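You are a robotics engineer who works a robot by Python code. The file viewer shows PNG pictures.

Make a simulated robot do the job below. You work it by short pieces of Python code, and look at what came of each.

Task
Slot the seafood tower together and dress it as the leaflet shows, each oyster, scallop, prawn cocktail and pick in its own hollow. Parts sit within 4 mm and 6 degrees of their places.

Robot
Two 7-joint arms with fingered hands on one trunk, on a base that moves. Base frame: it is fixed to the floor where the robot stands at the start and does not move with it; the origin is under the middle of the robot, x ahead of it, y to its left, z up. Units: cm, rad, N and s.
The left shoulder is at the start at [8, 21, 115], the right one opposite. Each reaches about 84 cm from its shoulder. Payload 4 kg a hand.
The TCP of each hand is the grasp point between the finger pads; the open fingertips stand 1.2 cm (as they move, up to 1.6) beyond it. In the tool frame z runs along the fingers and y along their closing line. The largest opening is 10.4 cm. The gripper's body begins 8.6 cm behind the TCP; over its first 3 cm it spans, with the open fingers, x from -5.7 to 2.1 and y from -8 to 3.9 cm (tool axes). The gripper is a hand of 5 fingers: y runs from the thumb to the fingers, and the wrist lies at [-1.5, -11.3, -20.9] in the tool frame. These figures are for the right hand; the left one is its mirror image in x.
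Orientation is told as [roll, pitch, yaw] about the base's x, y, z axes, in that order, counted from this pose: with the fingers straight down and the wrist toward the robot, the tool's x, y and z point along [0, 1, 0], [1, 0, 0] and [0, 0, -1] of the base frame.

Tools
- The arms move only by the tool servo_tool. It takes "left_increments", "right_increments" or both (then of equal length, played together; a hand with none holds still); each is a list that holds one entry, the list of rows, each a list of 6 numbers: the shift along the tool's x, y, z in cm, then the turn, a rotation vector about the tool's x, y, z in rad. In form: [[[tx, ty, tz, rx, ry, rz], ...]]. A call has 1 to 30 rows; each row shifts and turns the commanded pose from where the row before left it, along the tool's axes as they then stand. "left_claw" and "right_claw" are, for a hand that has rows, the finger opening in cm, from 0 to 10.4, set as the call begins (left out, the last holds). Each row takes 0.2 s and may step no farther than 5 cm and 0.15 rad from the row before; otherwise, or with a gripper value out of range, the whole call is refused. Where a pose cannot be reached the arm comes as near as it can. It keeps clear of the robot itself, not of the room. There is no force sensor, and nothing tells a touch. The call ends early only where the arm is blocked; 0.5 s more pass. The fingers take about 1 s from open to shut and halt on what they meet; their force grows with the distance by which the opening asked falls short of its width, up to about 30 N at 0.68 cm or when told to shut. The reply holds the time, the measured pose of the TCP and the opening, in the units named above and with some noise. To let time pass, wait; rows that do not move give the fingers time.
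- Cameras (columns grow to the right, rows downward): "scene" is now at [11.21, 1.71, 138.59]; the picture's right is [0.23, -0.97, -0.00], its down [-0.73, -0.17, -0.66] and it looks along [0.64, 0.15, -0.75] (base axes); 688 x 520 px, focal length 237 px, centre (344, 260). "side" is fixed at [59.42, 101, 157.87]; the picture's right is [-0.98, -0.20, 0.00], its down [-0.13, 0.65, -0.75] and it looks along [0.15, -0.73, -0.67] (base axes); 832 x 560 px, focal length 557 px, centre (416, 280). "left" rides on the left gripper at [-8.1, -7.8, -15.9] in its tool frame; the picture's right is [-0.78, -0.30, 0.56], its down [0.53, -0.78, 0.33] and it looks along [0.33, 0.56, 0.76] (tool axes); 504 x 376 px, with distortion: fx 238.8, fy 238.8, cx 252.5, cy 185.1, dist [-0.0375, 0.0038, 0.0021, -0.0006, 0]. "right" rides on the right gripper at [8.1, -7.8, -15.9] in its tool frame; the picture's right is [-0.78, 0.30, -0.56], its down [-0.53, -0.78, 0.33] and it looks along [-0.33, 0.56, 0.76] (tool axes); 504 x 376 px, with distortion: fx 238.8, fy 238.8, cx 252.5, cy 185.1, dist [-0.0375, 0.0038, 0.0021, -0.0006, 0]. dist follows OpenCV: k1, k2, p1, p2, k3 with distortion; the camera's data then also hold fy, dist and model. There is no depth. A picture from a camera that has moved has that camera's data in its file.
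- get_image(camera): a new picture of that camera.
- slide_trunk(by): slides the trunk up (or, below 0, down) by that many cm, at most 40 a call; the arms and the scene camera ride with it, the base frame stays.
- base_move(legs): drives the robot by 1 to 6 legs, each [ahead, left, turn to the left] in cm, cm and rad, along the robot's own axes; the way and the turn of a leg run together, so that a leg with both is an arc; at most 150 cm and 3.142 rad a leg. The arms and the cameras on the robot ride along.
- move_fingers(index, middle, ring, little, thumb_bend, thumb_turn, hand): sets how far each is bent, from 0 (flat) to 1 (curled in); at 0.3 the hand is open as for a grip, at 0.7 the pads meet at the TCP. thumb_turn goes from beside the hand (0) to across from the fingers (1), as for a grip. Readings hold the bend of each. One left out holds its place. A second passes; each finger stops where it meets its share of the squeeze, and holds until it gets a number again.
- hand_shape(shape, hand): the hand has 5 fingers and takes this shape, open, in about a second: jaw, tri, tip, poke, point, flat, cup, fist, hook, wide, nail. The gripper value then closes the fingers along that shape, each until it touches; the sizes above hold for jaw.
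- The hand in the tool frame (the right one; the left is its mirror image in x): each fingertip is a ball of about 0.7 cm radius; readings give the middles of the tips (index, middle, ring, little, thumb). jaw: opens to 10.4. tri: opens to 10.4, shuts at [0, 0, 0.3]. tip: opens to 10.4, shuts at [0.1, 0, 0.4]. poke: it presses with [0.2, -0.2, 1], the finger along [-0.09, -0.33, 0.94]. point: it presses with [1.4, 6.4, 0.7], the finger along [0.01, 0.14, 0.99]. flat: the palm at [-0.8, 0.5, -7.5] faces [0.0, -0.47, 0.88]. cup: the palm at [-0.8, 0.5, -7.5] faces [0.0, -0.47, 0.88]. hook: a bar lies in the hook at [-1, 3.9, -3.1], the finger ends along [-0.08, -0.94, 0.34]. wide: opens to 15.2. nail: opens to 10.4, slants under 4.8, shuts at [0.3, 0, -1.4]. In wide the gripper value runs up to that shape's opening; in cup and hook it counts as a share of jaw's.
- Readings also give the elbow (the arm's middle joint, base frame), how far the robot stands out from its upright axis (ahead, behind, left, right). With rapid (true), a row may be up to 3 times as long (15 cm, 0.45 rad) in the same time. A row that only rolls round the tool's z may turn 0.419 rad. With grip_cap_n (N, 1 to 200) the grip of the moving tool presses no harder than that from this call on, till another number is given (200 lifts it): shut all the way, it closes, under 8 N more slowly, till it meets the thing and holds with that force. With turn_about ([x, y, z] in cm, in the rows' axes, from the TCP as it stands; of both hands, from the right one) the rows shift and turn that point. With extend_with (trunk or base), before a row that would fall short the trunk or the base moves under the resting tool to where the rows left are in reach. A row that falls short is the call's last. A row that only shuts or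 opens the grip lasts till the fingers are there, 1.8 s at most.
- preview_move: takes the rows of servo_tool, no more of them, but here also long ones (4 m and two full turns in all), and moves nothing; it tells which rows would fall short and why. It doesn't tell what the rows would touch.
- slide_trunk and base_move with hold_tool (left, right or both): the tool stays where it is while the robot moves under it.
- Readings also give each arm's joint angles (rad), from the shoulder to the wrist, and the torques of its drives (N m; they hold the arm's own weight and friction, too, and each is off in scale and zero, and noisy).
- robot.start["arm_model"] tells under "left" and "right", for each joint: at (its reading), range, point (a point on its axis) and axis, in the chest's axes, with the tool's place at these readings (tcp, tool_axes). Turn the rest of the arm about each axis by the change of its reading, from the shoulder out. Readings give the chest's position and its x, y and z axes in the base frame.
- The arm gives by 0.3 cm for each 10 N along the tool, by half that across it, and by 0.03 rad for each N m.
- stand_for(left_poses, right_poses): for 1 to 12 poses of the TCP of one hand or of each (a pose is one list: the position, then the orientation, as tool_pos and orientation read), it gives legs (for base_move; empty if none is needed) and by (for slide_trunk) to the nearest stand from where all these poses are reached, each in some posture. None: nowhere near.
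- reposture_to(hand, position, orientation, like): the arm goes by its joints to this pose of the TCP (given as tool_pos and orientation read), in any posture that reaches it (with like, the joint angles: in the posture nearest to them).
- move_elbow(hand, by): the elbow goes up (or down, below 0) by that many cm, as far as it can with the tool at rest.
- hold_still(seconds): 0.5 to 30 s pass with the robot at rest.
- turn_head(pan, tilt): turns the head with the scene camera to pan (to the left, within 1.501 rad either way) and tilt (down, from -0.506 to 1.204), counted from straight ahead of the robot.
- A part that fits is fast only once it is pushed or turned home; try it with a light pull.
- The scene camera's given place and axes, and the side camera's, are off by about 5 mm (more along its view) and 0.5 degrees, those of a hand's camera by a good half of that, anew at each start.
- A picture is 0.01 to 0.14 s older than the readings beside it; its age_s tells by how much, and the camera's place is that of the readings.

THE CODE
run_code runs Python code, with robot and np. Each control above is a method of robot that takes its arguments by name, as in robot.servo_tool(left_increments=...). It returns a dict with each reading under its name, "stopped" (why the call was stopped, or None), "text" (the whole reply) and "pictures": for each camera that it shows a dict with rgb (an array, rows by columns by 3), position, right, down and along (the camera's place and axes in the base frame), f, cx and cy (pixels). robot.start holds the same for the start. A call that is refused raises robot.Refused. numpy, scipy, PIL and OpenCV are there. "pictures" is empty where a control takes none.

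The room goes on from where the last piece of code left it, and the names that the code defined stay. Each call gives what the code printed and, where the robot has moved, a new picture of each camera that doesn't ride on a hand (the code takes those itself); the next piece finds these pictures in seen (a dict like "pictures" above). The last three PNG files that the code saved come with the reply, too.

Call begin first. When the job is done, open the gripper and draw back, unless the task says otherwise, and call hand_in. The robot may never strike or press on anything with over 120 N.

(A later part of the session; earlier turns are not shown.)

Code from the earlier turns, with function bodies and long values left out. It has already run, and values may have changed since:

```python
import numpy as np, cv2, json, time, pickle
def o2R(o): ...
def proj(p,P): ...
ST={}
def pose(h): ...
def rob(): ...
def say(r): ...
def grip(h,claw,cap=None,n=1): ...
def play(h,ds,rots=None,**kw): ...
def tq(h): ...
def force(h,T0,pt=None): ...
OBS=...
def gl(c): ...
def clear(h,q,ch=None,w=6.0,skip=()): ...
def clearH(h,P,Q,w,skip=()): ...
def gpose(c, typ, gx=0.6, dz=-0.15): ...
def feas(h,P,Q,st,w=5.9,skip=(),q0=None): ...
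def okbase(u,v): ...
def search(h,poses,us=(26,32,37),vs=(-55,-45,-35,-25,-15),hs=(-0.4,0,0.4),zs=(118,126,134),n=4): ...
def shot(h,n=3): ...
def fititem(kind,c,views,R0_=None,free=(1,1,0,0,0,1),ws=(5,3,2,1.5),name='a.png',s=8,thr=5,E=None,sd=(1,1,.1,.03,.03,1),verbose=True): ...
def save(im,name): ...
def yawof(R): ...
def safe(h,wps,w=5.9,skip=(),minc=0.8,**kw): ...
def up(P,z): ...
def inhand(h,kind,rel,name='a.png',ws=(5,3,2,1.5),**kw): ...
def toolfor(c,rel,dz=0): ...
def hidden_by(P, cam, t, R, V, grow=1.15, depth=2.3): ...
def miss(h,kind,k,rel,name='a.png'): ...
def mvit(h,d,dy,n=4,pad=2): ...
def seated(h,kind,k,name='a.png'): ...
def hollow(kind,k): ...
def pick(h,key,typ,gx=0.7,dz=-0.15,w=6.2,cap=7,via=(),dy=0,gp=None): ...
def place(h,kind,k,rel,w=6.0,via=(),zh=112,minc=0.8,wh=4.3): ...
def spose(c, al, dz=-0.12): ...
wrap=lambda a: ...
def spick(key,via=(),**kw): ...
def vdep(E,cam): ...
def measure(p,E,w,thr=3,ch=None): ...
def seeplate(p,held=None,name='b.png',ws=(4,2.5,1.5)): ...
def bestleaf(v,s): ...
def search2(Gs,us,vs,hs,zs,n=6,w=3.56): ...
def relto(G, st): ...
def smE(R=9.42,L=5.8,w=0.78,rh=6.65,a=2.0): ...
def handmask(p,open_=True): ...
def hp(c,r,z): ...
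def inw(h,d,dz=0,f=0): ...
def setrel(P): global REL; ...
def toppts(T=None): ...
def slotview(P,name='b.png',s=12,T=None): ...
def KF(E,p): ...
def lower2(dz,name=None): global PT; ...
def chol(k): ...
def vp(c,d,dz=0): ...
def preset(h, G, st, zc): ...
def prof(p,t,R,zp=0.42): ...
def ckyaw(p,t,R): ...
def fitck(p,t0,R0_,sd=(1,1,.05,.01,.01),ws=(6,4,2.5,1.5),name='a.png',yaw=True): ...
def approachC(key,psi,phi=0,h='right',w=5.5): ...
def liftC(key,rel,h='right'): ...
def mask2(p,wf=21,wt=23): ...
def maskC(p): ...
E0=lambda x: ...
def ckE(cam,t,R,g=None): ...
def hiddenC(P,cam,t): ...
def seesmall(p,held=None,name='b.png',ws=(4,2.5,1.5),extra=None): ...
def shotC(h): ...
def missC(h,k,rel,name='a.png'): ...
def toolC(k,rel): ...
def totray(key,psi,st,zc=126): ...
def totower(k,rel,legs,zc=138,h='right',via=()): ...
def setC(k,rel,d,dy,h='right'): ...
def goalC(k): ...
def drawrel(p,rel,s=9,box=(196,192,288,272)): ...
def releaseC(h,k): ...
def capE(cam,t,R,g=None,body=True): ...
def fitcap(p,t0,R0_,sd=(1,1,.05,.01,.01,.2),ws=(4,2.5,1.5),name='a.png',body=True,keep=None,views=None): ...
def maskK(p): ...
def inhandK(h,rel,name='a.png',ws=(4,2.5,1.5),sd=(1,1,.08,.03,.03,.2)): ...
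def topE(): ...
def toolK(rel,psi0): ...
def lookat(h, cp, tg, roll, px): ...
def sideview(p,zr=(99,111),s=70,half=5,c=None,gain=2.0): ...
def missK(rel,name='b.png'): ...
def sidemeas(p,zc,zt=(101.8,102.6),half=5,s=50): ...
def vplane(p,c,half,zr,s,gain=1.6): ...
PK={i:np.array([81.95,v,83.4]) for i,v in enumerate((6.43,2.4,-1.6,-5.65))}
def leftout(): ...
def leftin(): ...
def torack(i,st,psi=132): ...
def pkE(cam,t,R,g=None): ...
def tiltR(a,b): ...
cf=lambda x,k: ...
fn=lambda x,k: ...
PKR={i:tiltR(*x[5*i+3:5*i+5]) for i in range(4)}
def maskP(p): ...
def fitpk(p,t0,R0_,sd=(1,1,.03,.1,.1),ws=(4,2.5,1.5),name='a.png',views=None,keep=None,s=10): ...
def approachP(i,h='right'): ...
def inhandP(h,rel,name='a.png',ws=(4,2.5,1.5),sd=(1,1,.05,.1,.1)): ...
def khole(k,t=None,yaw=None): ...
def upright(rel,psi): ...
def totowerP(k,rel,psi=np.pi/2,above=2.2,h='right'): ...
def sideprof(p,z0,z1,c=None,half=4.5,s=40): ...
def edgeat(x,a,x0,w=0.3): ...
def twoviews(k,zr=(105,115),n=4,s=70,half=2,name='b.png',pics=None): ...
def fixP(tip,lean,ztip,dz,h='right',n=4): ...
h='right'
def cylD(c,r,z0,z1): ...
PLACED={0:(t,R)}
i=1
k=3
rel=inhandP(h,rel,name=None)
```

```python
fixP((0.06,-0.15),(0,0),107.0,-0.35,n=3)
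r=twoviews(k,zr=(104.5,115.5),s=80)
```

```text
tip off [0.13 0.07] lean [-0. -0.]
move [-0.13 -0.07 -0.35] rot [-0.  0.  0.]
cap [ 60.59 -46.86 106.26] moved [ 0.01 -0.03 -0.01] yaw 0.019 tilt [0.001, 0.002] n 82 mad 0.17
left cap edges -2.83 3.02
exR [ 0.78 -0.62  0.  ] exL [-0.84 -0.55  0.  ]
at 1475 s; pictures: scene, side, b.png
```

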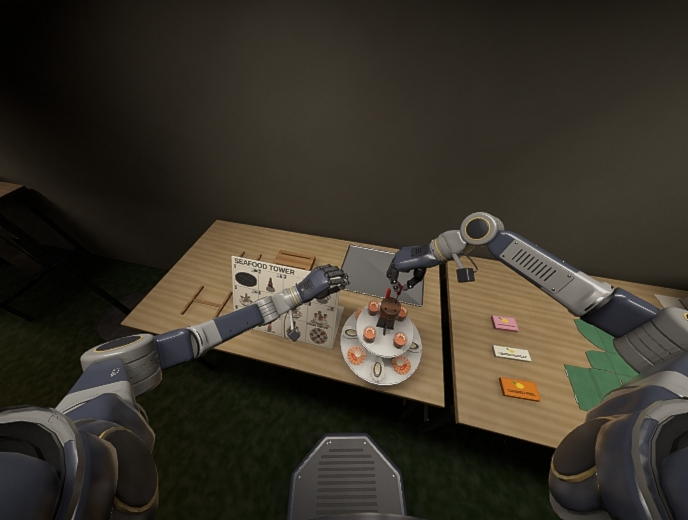

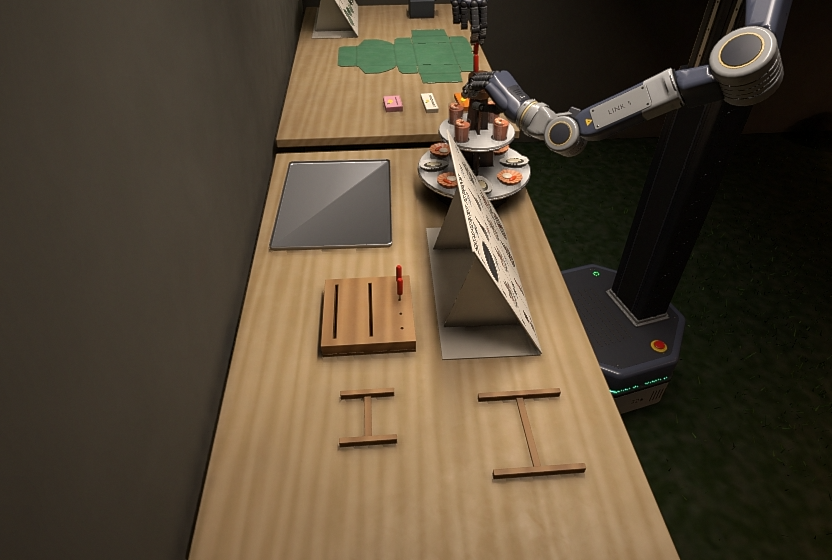

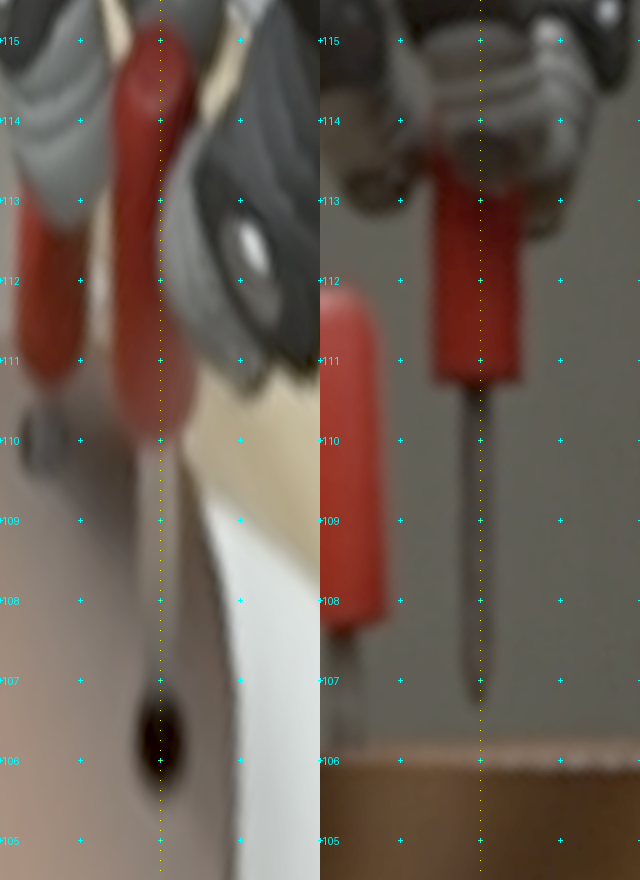

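```python
T0=tq(h); fixP((0,0),(0,0),106.7,-1.5,n=7); print(force(h,T0),pose(h)[0])
r=twoviews(k,zr=(104.5,115.5),s=80)
```

```text
tip off [-0. -0.] lean [-0. -0.]
move [ 0.   0.  -1.5] rot [-0.  0.  0.]
[ 0.17  0.95 -0.97] [ 61.95 -48.04 112.58]
cap [ 60.53 -46.83 106.27] moved [-0.05 -0.   -0.  ] yaw 0.021 tilt [0.0, 0.0] n 82 mad 0.22
left cap edges -2.82 3.03
exR [ 0.78 -0.63  0.  ] exL [-0.84 -0.55  0.  ]
at 1477 s; pictures: scene, side, b.png
```

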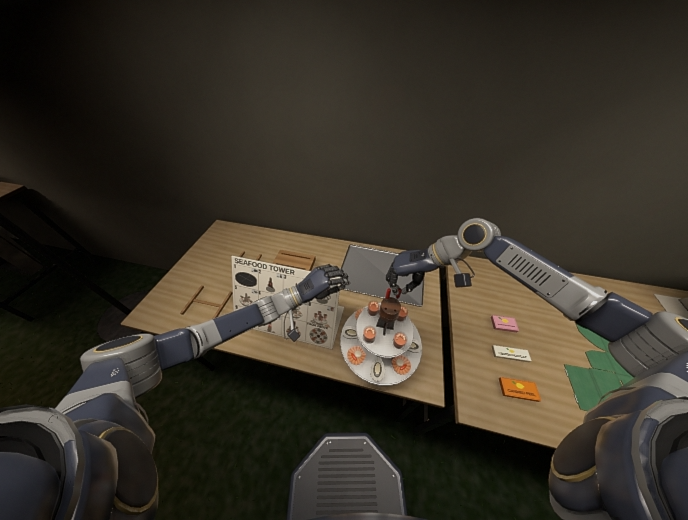

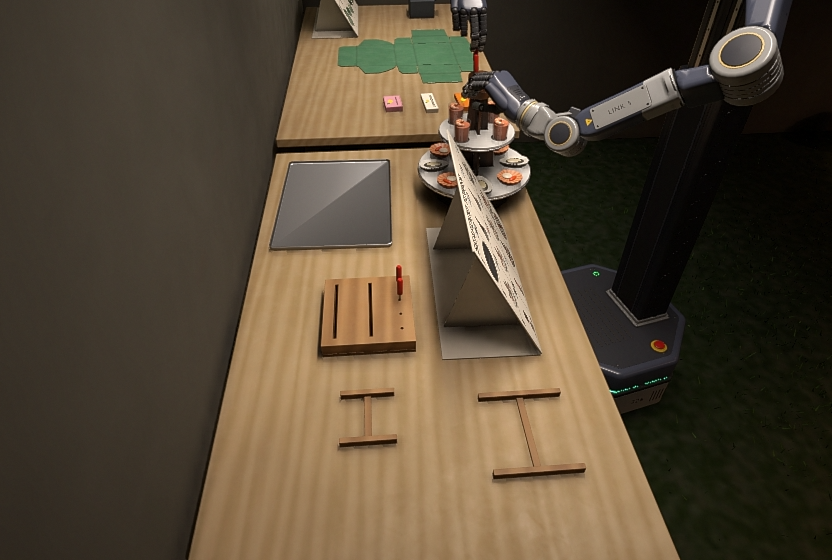

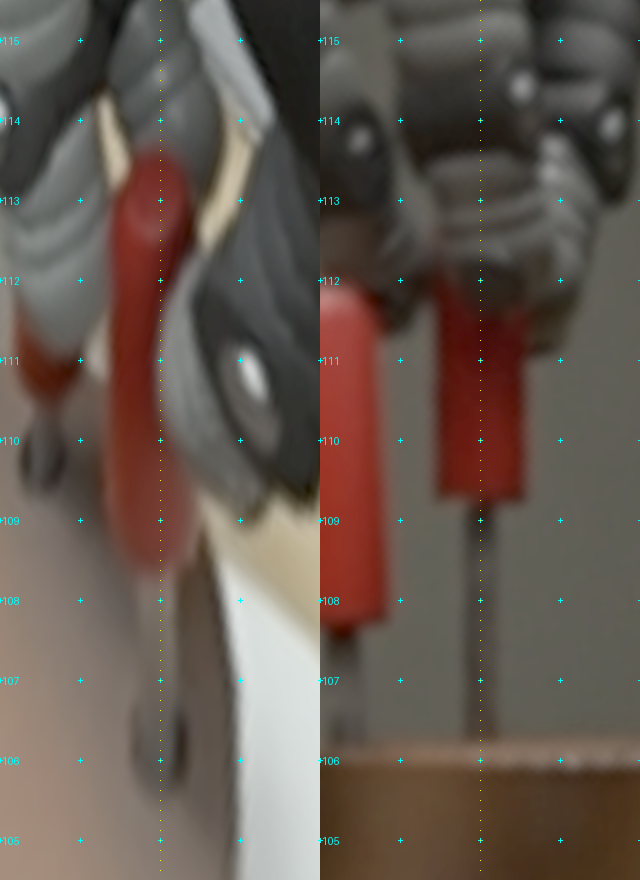

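```python
T0=tq(h); fixP((-0.03,0),(0,0),106.0,-1.0,n=5); print(force(h,T0),pose(h)[0])
r=twoviews(k,zr=(104.5,115.5),s=80,name='a.png')
grip(h,1.15,None,3)
r=twoviews(k,zr=(104.5,115.5),s=80)
```

```text
tip off [-0.02  0.03] lean [-0. -0.]
move [ 0.02 -0.03 -1.  ] rot [-0.  0.  0.]
[-0.23 -0.96  0.14] [ 62.1  -48.07 111.53]
cap [ 60.63 -46.84 106.26] moved [ 0.05 -0.01 -0.01] yaw 0.023 tilt [0.0, 0.002] n 80 mad 0.23
left cap edges -2.83 3.03
exR [ 0.78 -0.63  0.  ] exL [-0.84 -0.55  0.  ]
right open 1.12 tips [[0.9, 1.28, 0.43], [-0.92, 1.31, 0.42], [-2.51, -0.68, -5.54], [-3.72, -0.7, -6.32], [0.02, -1.4, 0.31]] bend [0.65, 0.65, 0.95, 0.97, 0.65, 1.0]
cap [ 60.62 -46.85 106.26] moved [ 0.04 -0.02 -0.01] yaw 0.022 tilt [0.0, 0.002] n 79 mad 0.20
left cap edges -2.83 3.03
exR [ 0.78 -0.63  0.  ] exL [-0.84 -0.55  0.  ]
at 1480 s; pictures: scene, side, a.png, b.png
```

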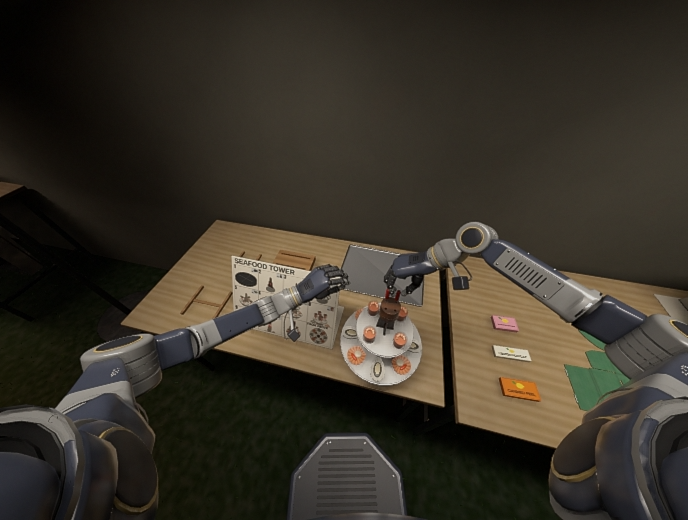

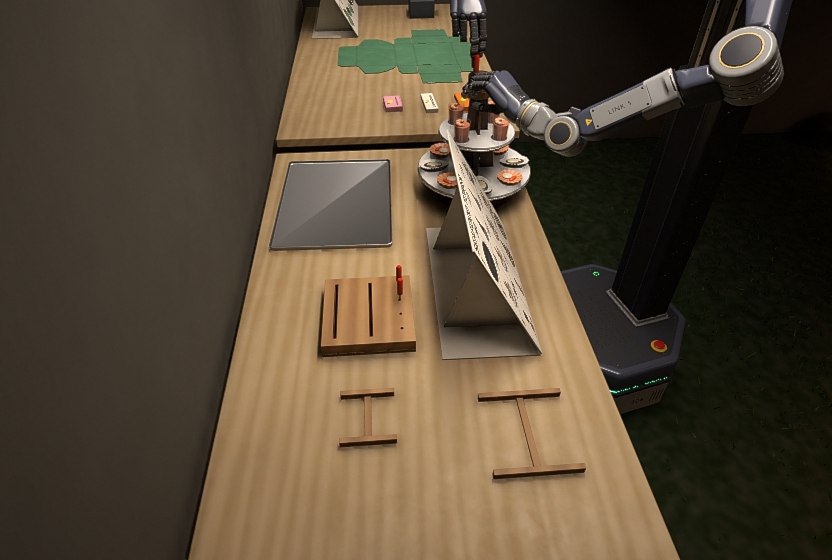

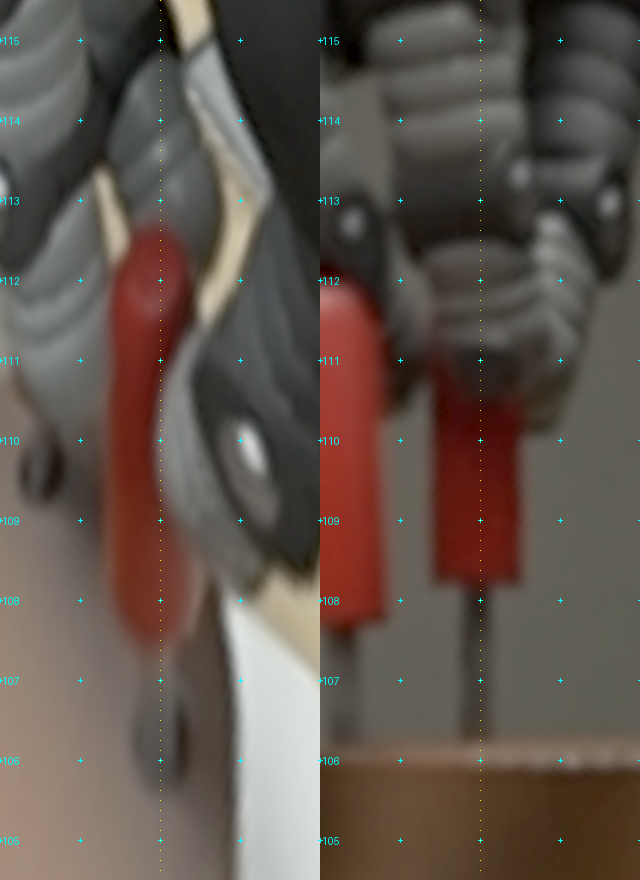

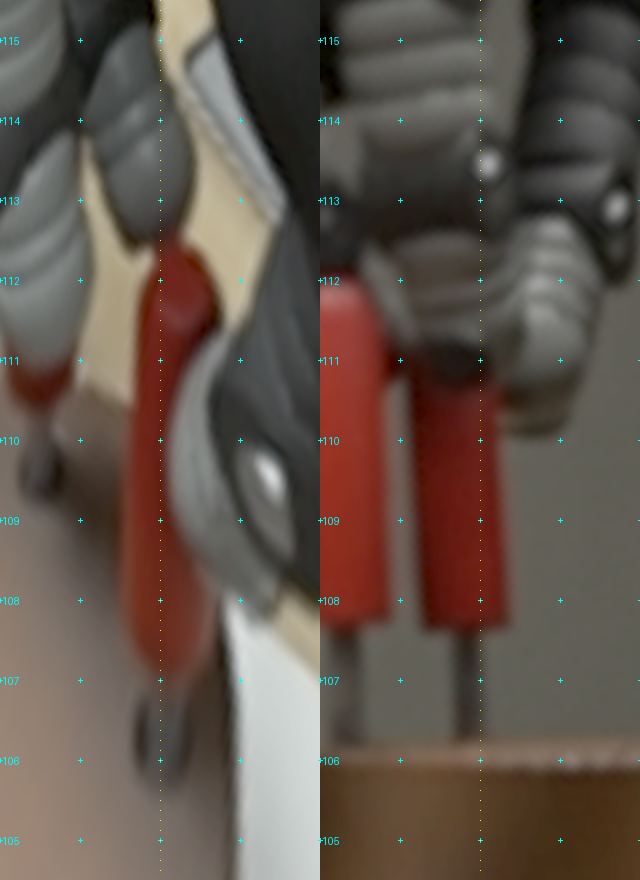

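```python
play(h,[[0,0,0.3]]*5+[[0,0,0.5]]*4+[[0,0,0]]*2)
r=twoviews(k,zr=(104.5,115.5),s=70,half=4)
def regP(ks,r):
    for kk in ks:
        t0,R0_=PLACED.get(kk,(khole(kk)+[0.25,0,5.2],tiltR(0,0)))
        t,R=fitpk(r[0],t0,R0_,sd=(1,1,.1,.1,.1),views=[r[0],r[1]],name=None); PLACED[kk]=(t,R); OBS['K%d'%kk]=cylD(t-R[:,2]*1.0,0.62,106.2,111.6)
regP([0,3],r)
```

```text
cap [ 60.6  -46.78 106.26] moved [ 0.02  0.05 -0.01] yaw 0.019 tilt [0.001, 0.002] n 75 mad 0.20
left cap edges -2.84 3.01
exR [ 0.78 -0.62  0.  ] exL [-0.84 -0.55  0.  ]
pick [ 62.26 -45.43 111.46] moved [0.   0.08 0.08] lean [0.063, -0.004] n 61 mad 0.26
pick [ 62.33 -48.14 111.56] moved [0.11 0.03 0.09] lean [0.07, -0.01] n 59 mad 0.26
at 1482 s; pictures: scene, side, b.png
```

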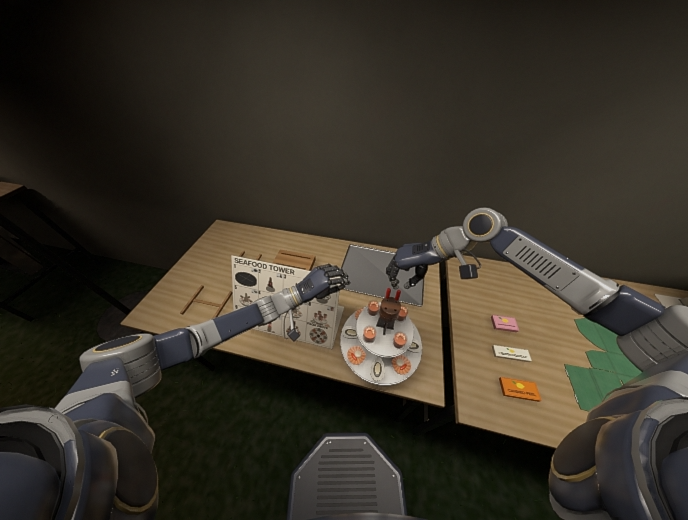

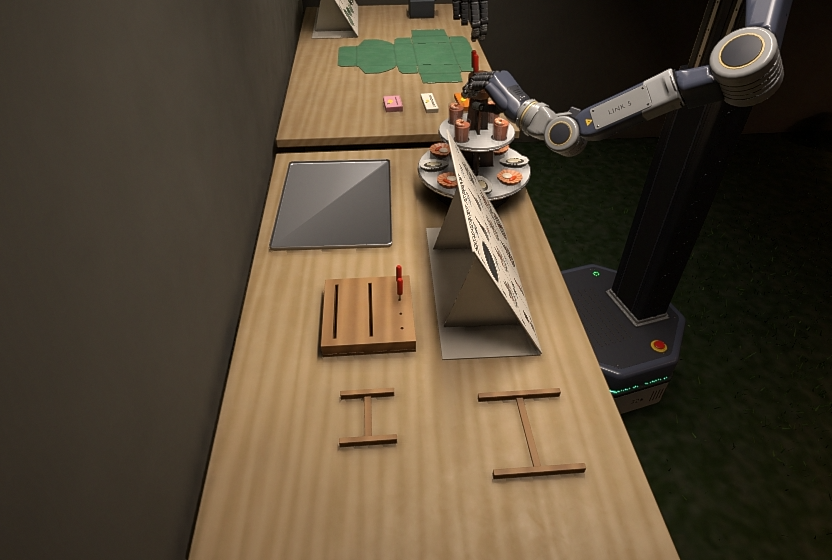

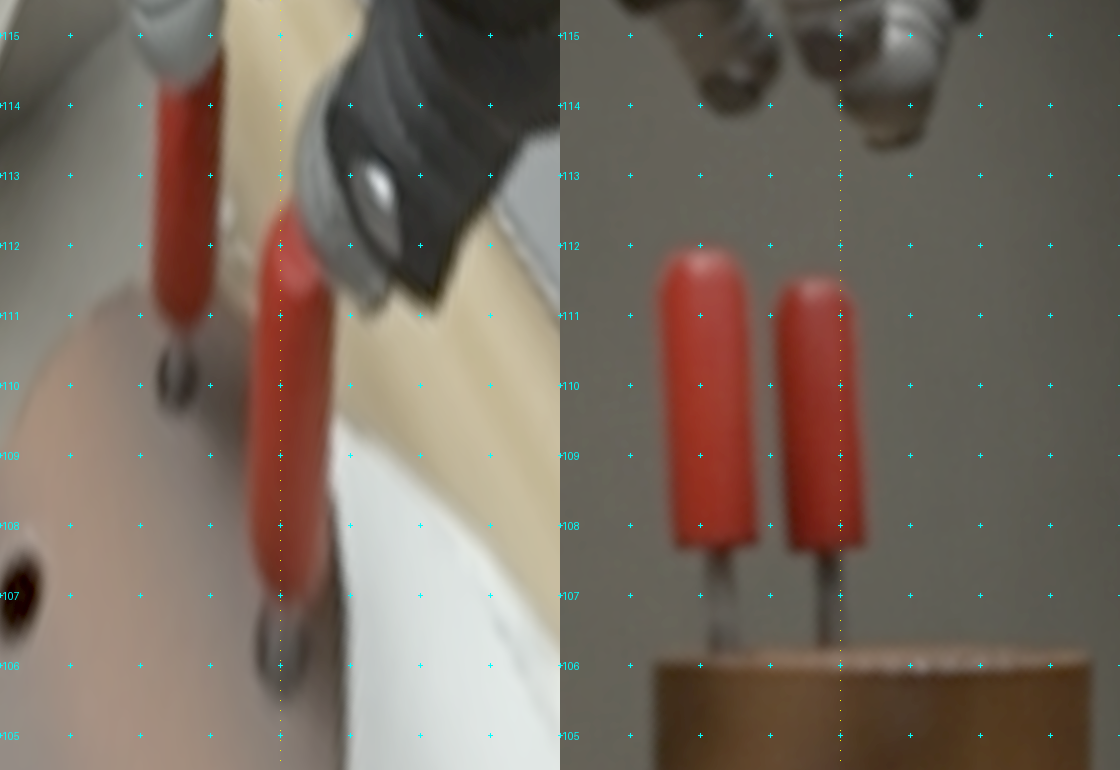

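```python
tt,TR=pose(h); safe(h,[(up(tt,121.5),TR)],w=1.2,st=1.5,pad=1,quiet=True); leftout()
i=2
if PKR[2] is None: PKR[2]=PKR[1]
print(PKR[2][:,2])
pa,pb_=torack(i,(34,-26,0.85,133),psi=132)
pb_['mask']=maskP(pb_); t,R=fitpk(pb_,PK[i],PKR[1],sd=(1,1,.03,.05,.05),ws=(5,3,2,1.5)); print(rob(),pose(h)[0])
```

```text
path err 0.00 margin 0.74 K3 4.5 K0 4.5 cap 9.7 spine 12.9 q [ 0.93  1.35 -1.37  1.56  1.86 -1.27 -0.74]
path err 0.00 margin 0.22 leaf 9.1 cap 12.1 K0 12.3 Cp0 13.7 q [ 1.65  1.29 -1.98  1.65  0.02  1.1   0.98]
[0. 0. 1.]
robot [  6.22 -41.83   0.83 142.56]
[ 54.62 -18.52 117.  ]
path err 0.00 margin 0.66 K3 17.8 K0 18.3 leaf 20.0 cap 22.1 q [ 0.92  1.3  -1.41  1.37  1.84 -1.34 -1.08]
robot [ 21.7  -32.15   0.85 142.41]
robot [ 34.32 -25.7    0.84 142.41]
robot [ 34.07 -25.92   0.84 133.02]
[ 81.82  -1.88 107.45] leaf 10.1 K0 14.1 K3 15.3 | leaf 28.1 table 38.0 rack 50.3
path err 0.00 margin 0.73 leaf 4.7 P2 6.1 P3 6.4 K0 9.8 q [ 0.87  0.98 -1.51  1.13  1.65 -1.18 -1.36]
right pos [82.09 -1.56 90.64] ori [-0.001, 0.002, 2.305] open 2.26 err [ 0.16  0.15 -0.08] 0.003 q [ 0.88  1.05 -1.62  1.13  1.76 -1.1  -1.37] elb [ 81.04 -36.85 118.39] t 1500
path err 0.00 margin 0.90 P2 1.9 P3 2.5 leaf 4.7 rack 6.7 q [ 0.83  0.94 -1.56  1.    1.7  -1.1  -1.47]
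pick [81.99 -1.82 83.72] moved [ 0.06 -0.11  0.  ] lean [-0.027, -0.067] n 40 mad 0.10
[ 34.07 -25.89   0.84 133.05] [81.81 -1.72 86.41]
at 1502 s; pictures: scene, side, a.png
```

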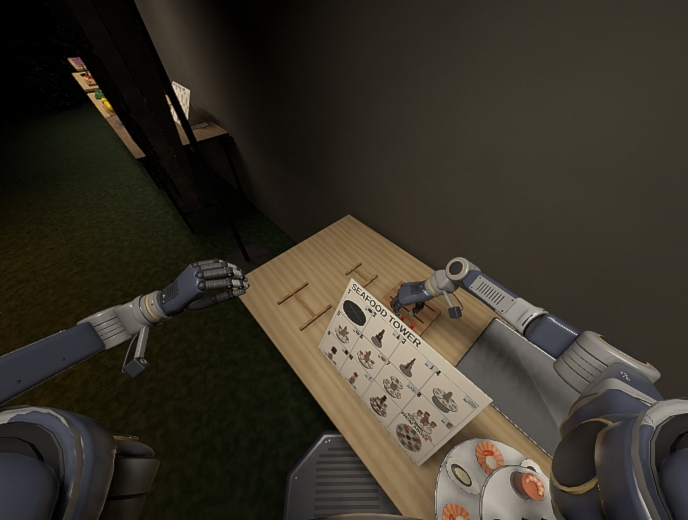

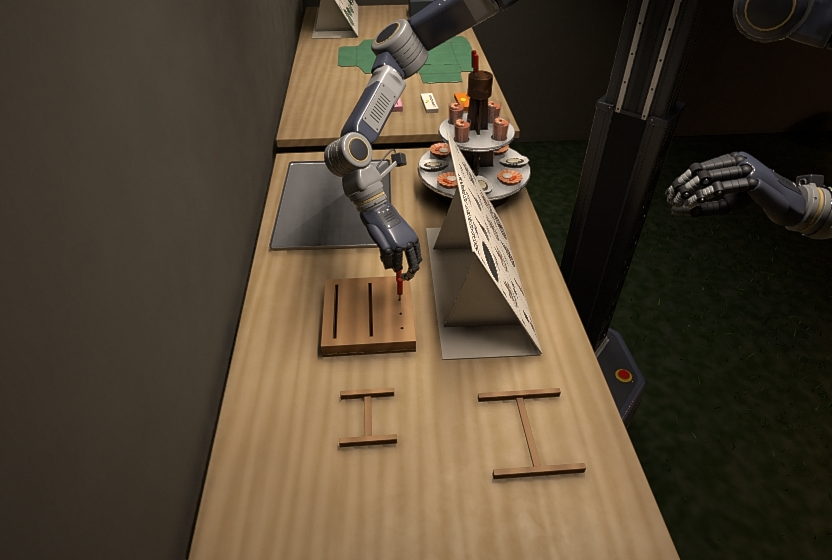

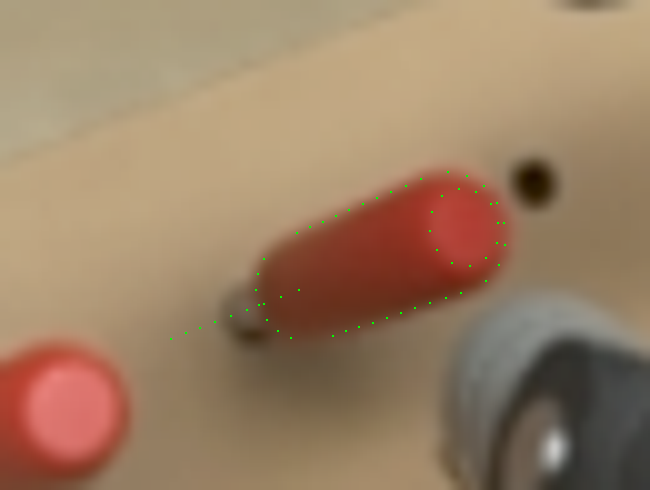

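```python
PK[i]=t; PKR[i]=R
rel=approachP(i)
save(fitpk.im,'b.png')
grip(h,0,5,2)
rel=inhandP(h,(np.array([0.1,0.0,rel[0][2]]),o2R([0,0,np.radians(132)]).T),ws=(5,3,2,1.5))
```

```text
pick [81.99 -1.83 83.72] moved [-0. -0.  0.] lean [-0.026, -0.065] n 40 mad 0.07
pick [81.88 -1.79 83.73] moved [-0.11  0.04  0.  ] lean [-0.023, -0.065] n 41 mad 0.10
to go [-0.07  0.16]
down to 83.06 [-0.13  0.06 -0.09 -0.07] [-0.81  0.14  0.01 -0.33  0.19 -0.19 -0.06]
pick [81.9  -1.82 83.74] moved [ 0.02 -0.03  0.01] lean [-0.028, -0.065] n 41 mad 0.16
in tool [ 0.41 -0.26 -0.68] axis [ 0.06 -0.03 -1.  ]
right open 0.06 tips [[0.98, 0.88, 0.49], [-0.8, 0.56, 0.24], [-2.54, -0.72, -5.84], [-3.62, -0.79, -6.44], [-0.1, -1.02, 0.28]] bend [0.67, 0.71, 0.97, 0.98, 0.69, 1.0]
pick [81.78 -1.55 83.75] moved [-0.17 -0.15 -0.  ] lean [-0.049, -0.038] n 31 mad 0.10
  in tool [ 0.33  0.   -0.68] axis [0.06, 0.003] open 0.06
at 1508 s; pictures: scene, side, b.png, a.png
```

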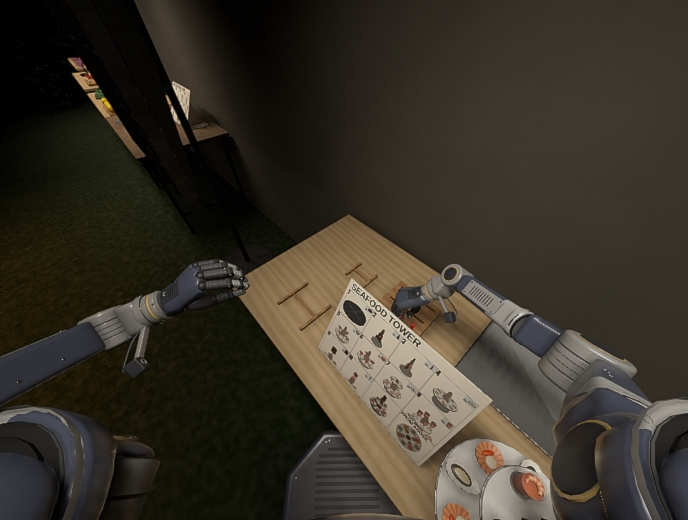

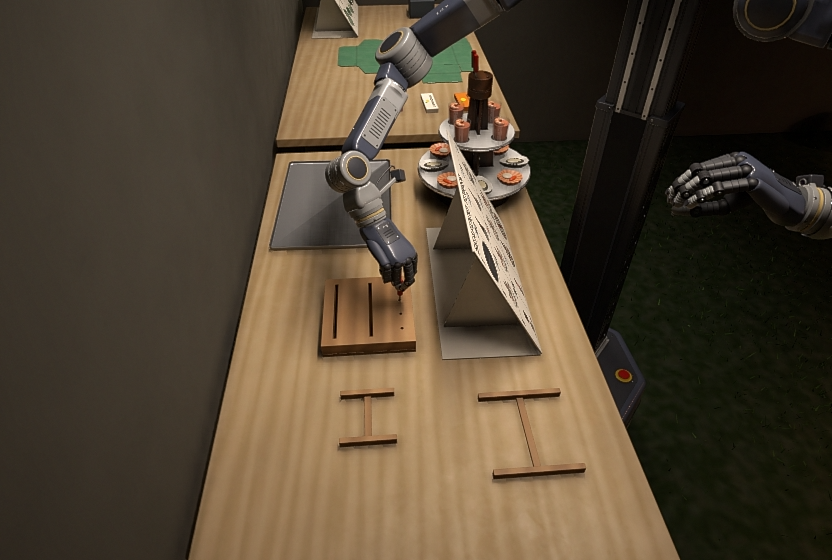

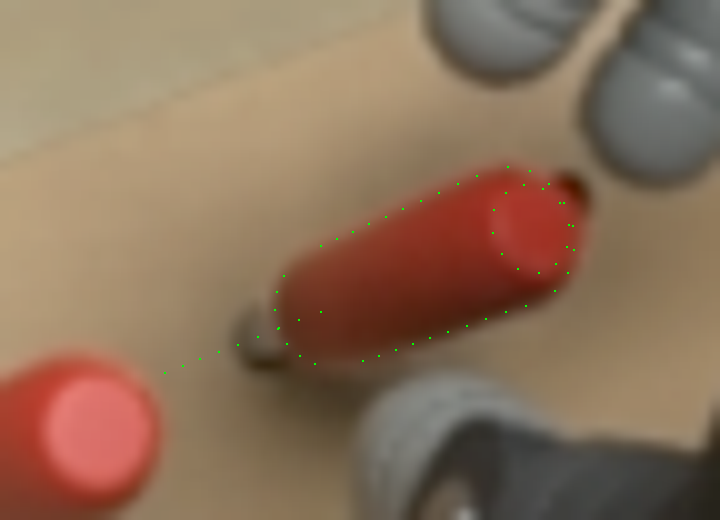

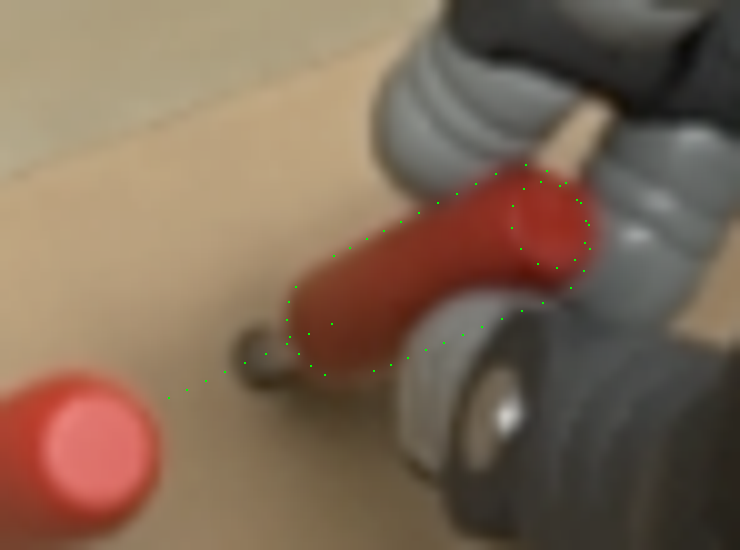

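```python
play(h,[[0,0,0.3]]*6+[[0,0,0.6]]*4+[[0,0,0]]*2)
rel=inhandP(h,rel); save(fitpk.im,'b.png')
play(h,[[0,0,0.6]]*5+[[0,0,0]]*3)
rel=inhandP(h,rel); OBS.pop('P%d'%i)
print(pose(h)[0],np.array(ST['right_fingertips']))
```

```text
pick [81.86 -1.65 87.97] moved [-0.   -0.06 -0.  ] lean [-0.05, -0.051] n 33 mad 0.10
  in tool [ 0.37 -0.04 -0.67] axis [0.069, -0.007] open 0.01
pick [81.77 -1.76 90.91] moved [-0.07 -0.    0.  ] lean [-0.079, -0.056] n 32 mad 0.12
  in tool [ 0.43  0.01 -0.68] axis [0.093, 0.01] open 0.02
[82.08 -1.43 90.23] [[ 0.98  0.88  0.49]
 [-0.88  0.46  0.26]
 [-2.54 -0.56 -6.25]
 [-3.61 -0.77 -6.78]
 [ 0.02 -1.04  0.33]]
at 1512 s; pictures: scene, side, b.png, a.png
```

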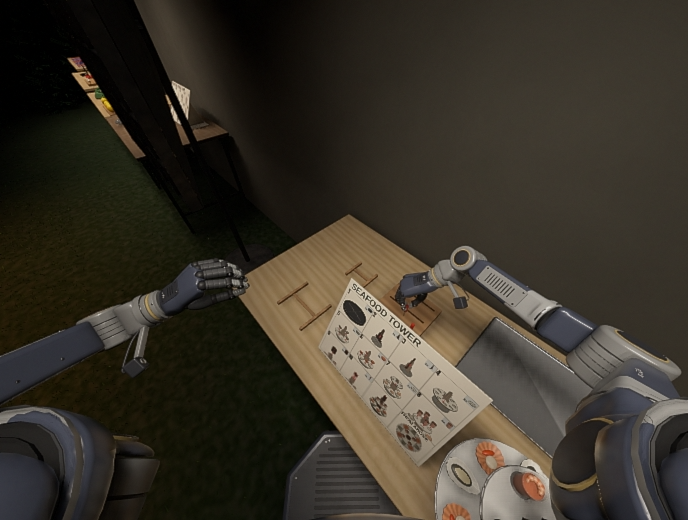

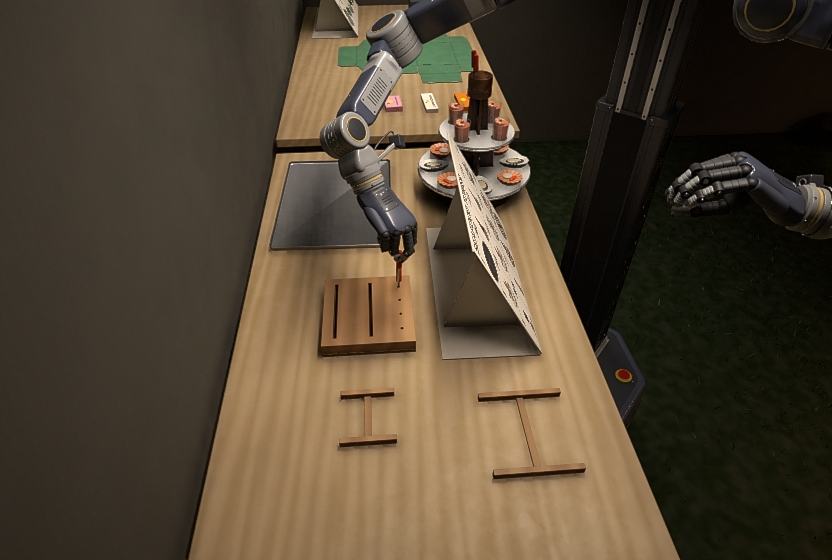

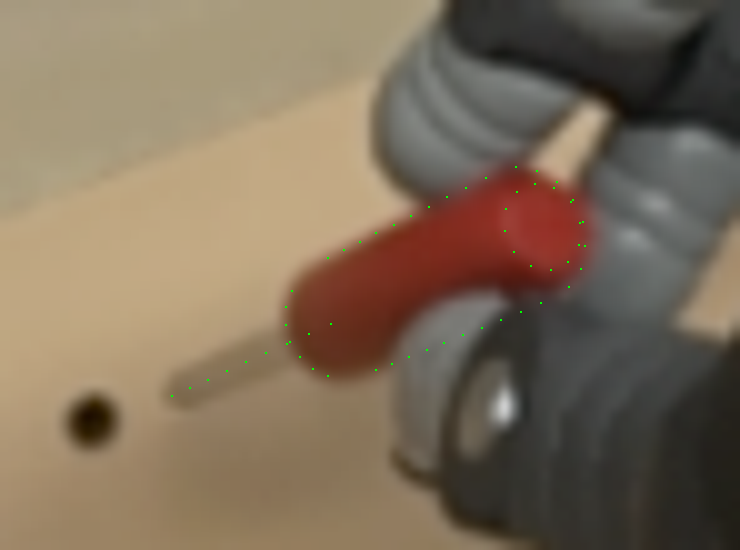

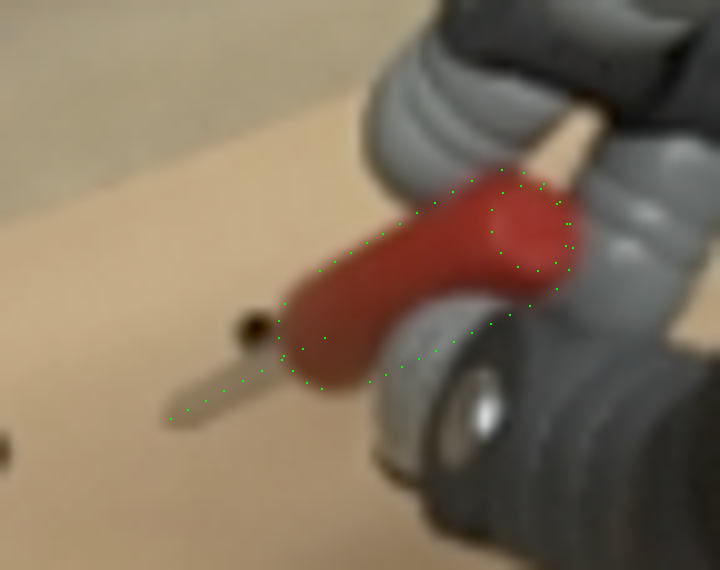

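```python
def pkpx():
    p=inhandP.p; t,R=inhandP.w; return np.round(proj(p,np.array([t,t-R[:,2]*3.86,t-R[:,2]*8])),1).tolist()
print(pkpx())
for _ in range(3):
    say(robot.hold_still(seconds=1.5)); rel=inhandP(h,rel); print(pkpx(),np.array(ST['right_fingertips'])[[0,1,4]].tolist())
```

```text
[[247.4, 225.3], [227.6, 235.9], [211.6, 244.4]]
pick [81.76 -1.76 90.91] moved [ 0.   -0.01  0.  ] lean [-0.077, -0.057] n 32 mad 0.12
  in tool [ 0.43 -0.   -0.68] axis [0.093, 0.008] open 0.02
[[247.4, 225.4], [227.6, 235.9], [211.6, 244.4]] [[0.98, 0.88, 0.49], [-0.88, 0.46, 0.26], [0.02, -1.04, 0.33]]
pick [81.76 -1.76 90.91] moved [-0.  0.  0.] lean [-0.077, -0.057] n 32 mad 0.13
  in tool [ 0.43 -0.   -0.68] axis [0.094, 0.009] open 0.02
[[247.5, 225.3], [227.6, 235.9], [211.7, 244.4]] [[0.98, 0.88, 0.49], [-0.88, 0.46, 0.26], [0.02, -1.04, 0.33]]
pick [81.76 -1.77 90.92] moved [-0.   -0.01  0.01] lean [-0.078, -0.059] n 32 mad 0.11
  in tool [ 0.43 -0.   -0.69] axis [0.095, 0.007] open 0.02
[[247.4, 225.3], [227.7, 235.9], [211.8, 244.4]] [[0.98, 0.88, 0.49], [-0.88, 0.46, 0.26], [0.02, -1.04, 0.33]]
at 1517 s; pictures: scene, side, a.png
```

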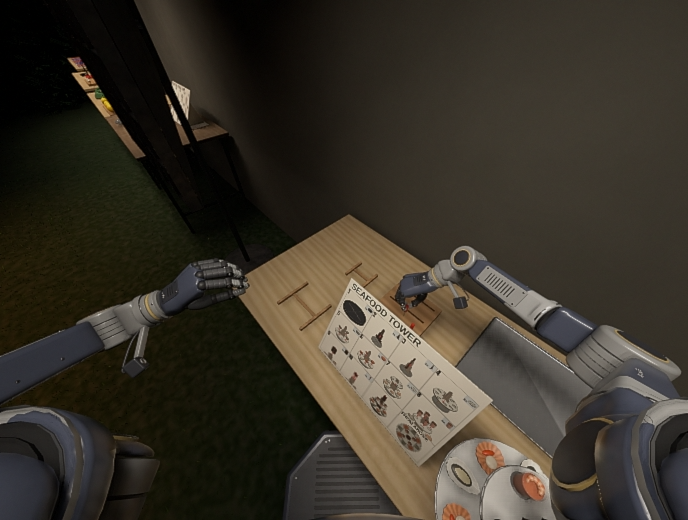

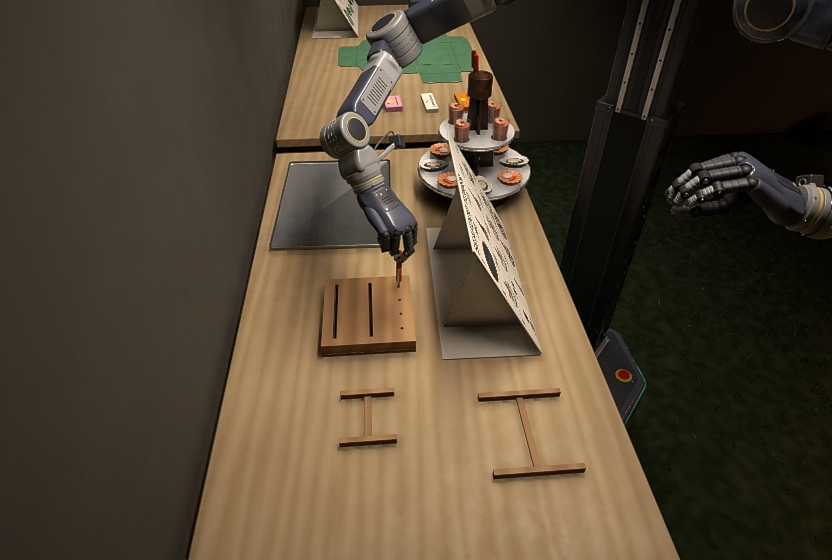

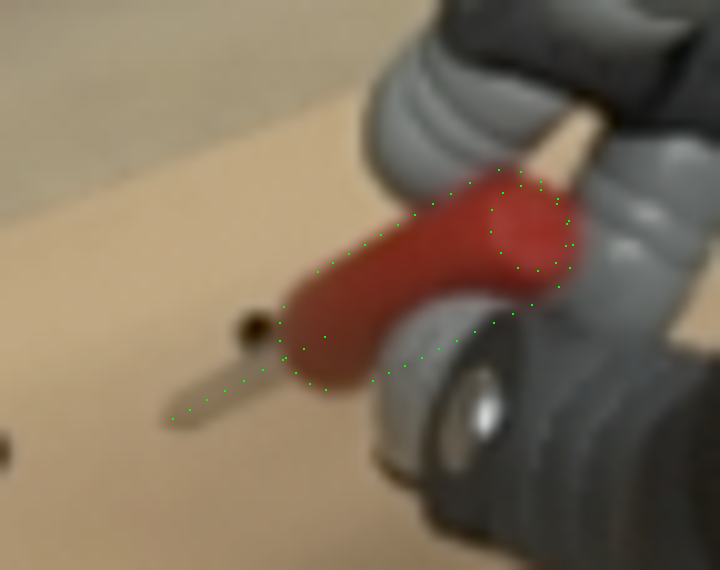

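```python
play(h,[[0,0,0.8]]*5+[[0,0,-0.8]]*5+[[0,0,0.8]]*5+[[0,0,-0.8]]*5+[[0,0,0]]*3)
rel=inhandP(h,rel); print(pkpx(),np.array(ST['right_fingertips'])[[0,1,4]].tolist())
```

```text
pick [81.73 -1.84 90.95] moved [ 0. -0.  0.] lean [-0.077, -0.058] n 32 mad 0.10
  in tool [ 0.44 -0.01 -0.69] axis [0.095, 0.007] open 0.02
[[247.4, 225.4], [227.6, 235.9], [211.8, 244.4]] [[0.98, 0.88, 0.49], [-0.88, 0.46, 0.26], [0.02, -1.04, 0.33]]
at 1522 s; pictures: scene, side, a.png
```

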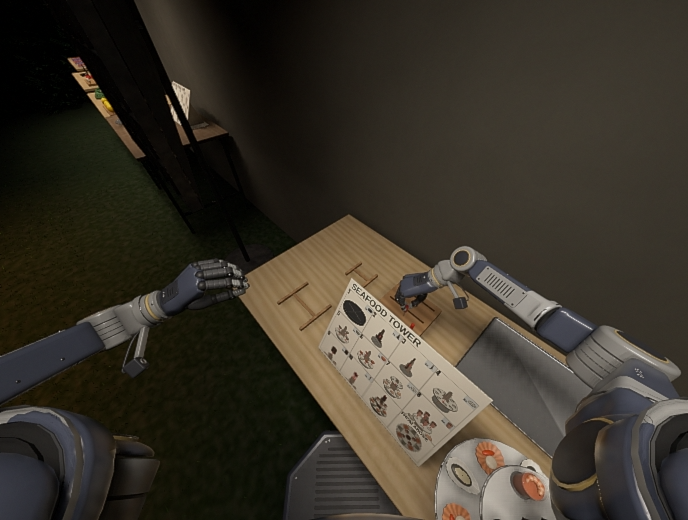

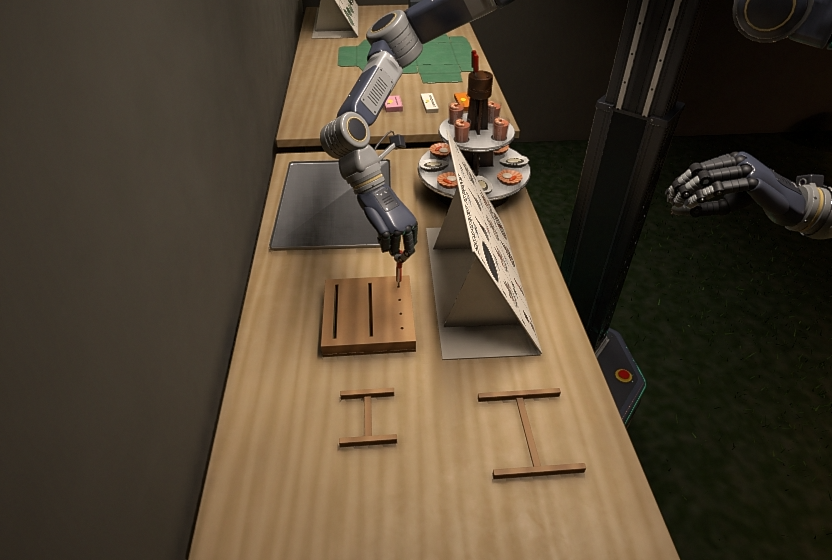

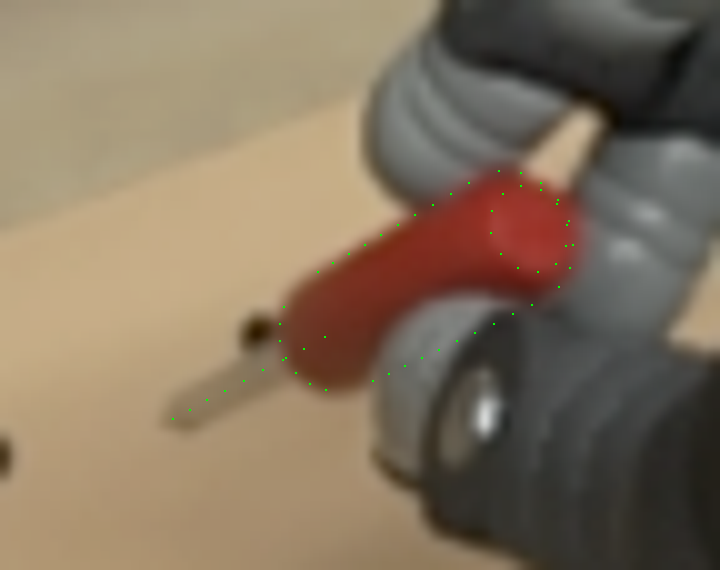

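```python
k=1
totowerP(k,rel,above=2.4)
rel=inhandP(h,rel,name=None); print(pkpx(),np.array(ST['right_fingertips'])[[0,1,4]].tolist())
r=twoviews(k,zr=(105,117),s=80)
```

```text
path err 0.00 margin 0.55 leaf 5.7 P3 8.5 K0 11.0 K3 12.6 q [ 0.88  1.37 -1.3   1.29  1.87 -1.46 -1.08]
robot [ 34.12 -25.82   0.84 142.53]
[ 84.21  -1.24 121.33]
robot [ 15.72 -36.05   0.85 142.7 ]
robot [ 12.22 -46.05   0.24 142.64]
path err 0.00 margin 0.65 K0 8.8 K3 8.8 cap 14.0 spine 17.1 q [ 0.83  1.37 -1.39  1.59  1.82 -1.25 -0.6 ]
path err 0.00 margin 0.36 leaf 7.0 cap 10.6 K0 11.1 Cp0 11.1 q [ 0.79  0.7  -1.64  1.   -0.12  0.88  0.7 ]
path err 0.00 margin 0.80 K0 3.2 K3 3.9 cap 8.2 spine 11.3 q [ 0.85  1.29 -1.52  1.58  1.76 -1.14 -0.67]
right pos [ 59.66 -45.4  115.66] ori [0.094, -0.012, 1.569] open 0.01 err [ 0.1   0.08 -0.03] 0.005 q [ 0.85  1.33 -1.56  1.59  1.79 -1.1  -0.67] elb [ 47.4  -83.02 135.35] t 1540
pick [ 59.35 -45.41 116.38] moved [0.11 0.01 0.  ] lean [0.019, -0.006] n 32 mad 0.14
  in tool [ 0.32  0.01 -0.7 ] axis [0.076, 0.006] open 0.01
[[248.7, 225.9], [228.1, 235.9], [211.5, 243.9]] [[0.93, 0.9, 0.53], [-0.88, 0.43, 0.23], [-0.02, -1.0, 0.36]]
cap [ 60.65 -46.85 106.25] moved [ 0.07 -0.02 -0.02] yaw 0.025 tilt [0.002, 0.002] n 77 mad 0.26
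left cap edges -2.82 3.04
exR [ 0.78 -0.62  0.  ] exL [-0.85 -0.52  0.  ]
at 1540 s; pictures: scene, side, b.png
```

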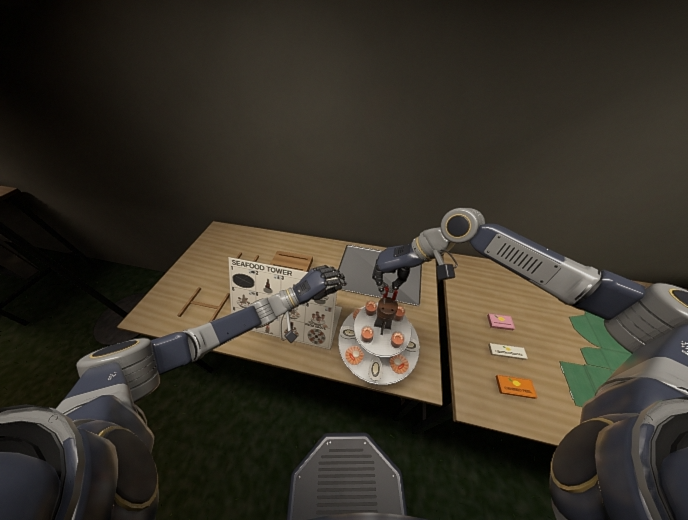

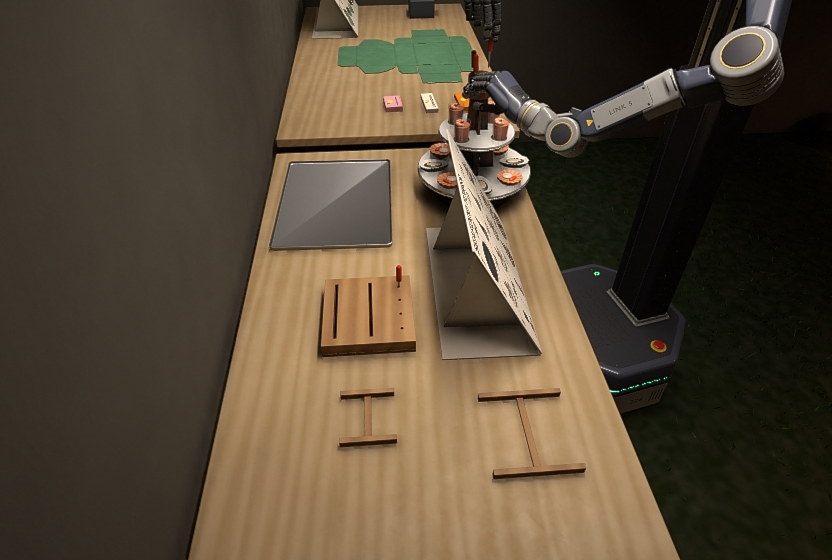

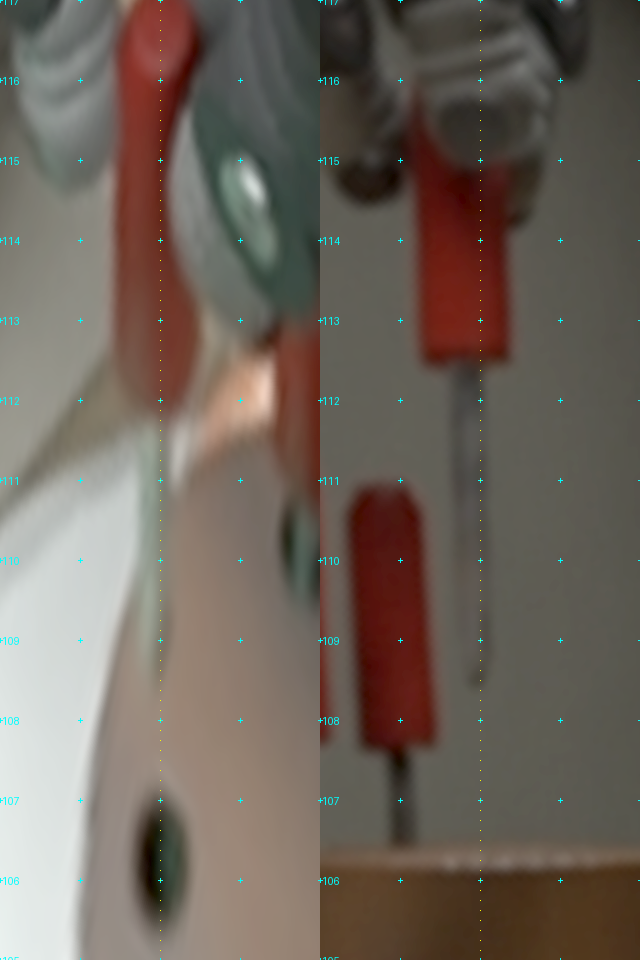

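```python
fixP((-0.07,-0.04),(0.008,-0.03),108.4,-1.4)
r=twoviews(k,zr=(104.5,115.5),s=80)
```

```text
tip off [-0.01  0.1 ] lean [0.02 0.02]
move [-0.16 -0.23 -1.39] rot [ 0.02 -0.02  0.  ]
cap [ 60.62 -46.86 106.26] moved [ 0.04 -0.03 -0.01] yaw 0.024 tilt [0.002, 0.001] n 76 mad 0.29
left cap edges -2.82 3.04
exR [ 0.77 -0.64  0.  ] exL [-0.85 -0.52  0.  ]
at 1542 s; pictures: scene, side, b.png
```

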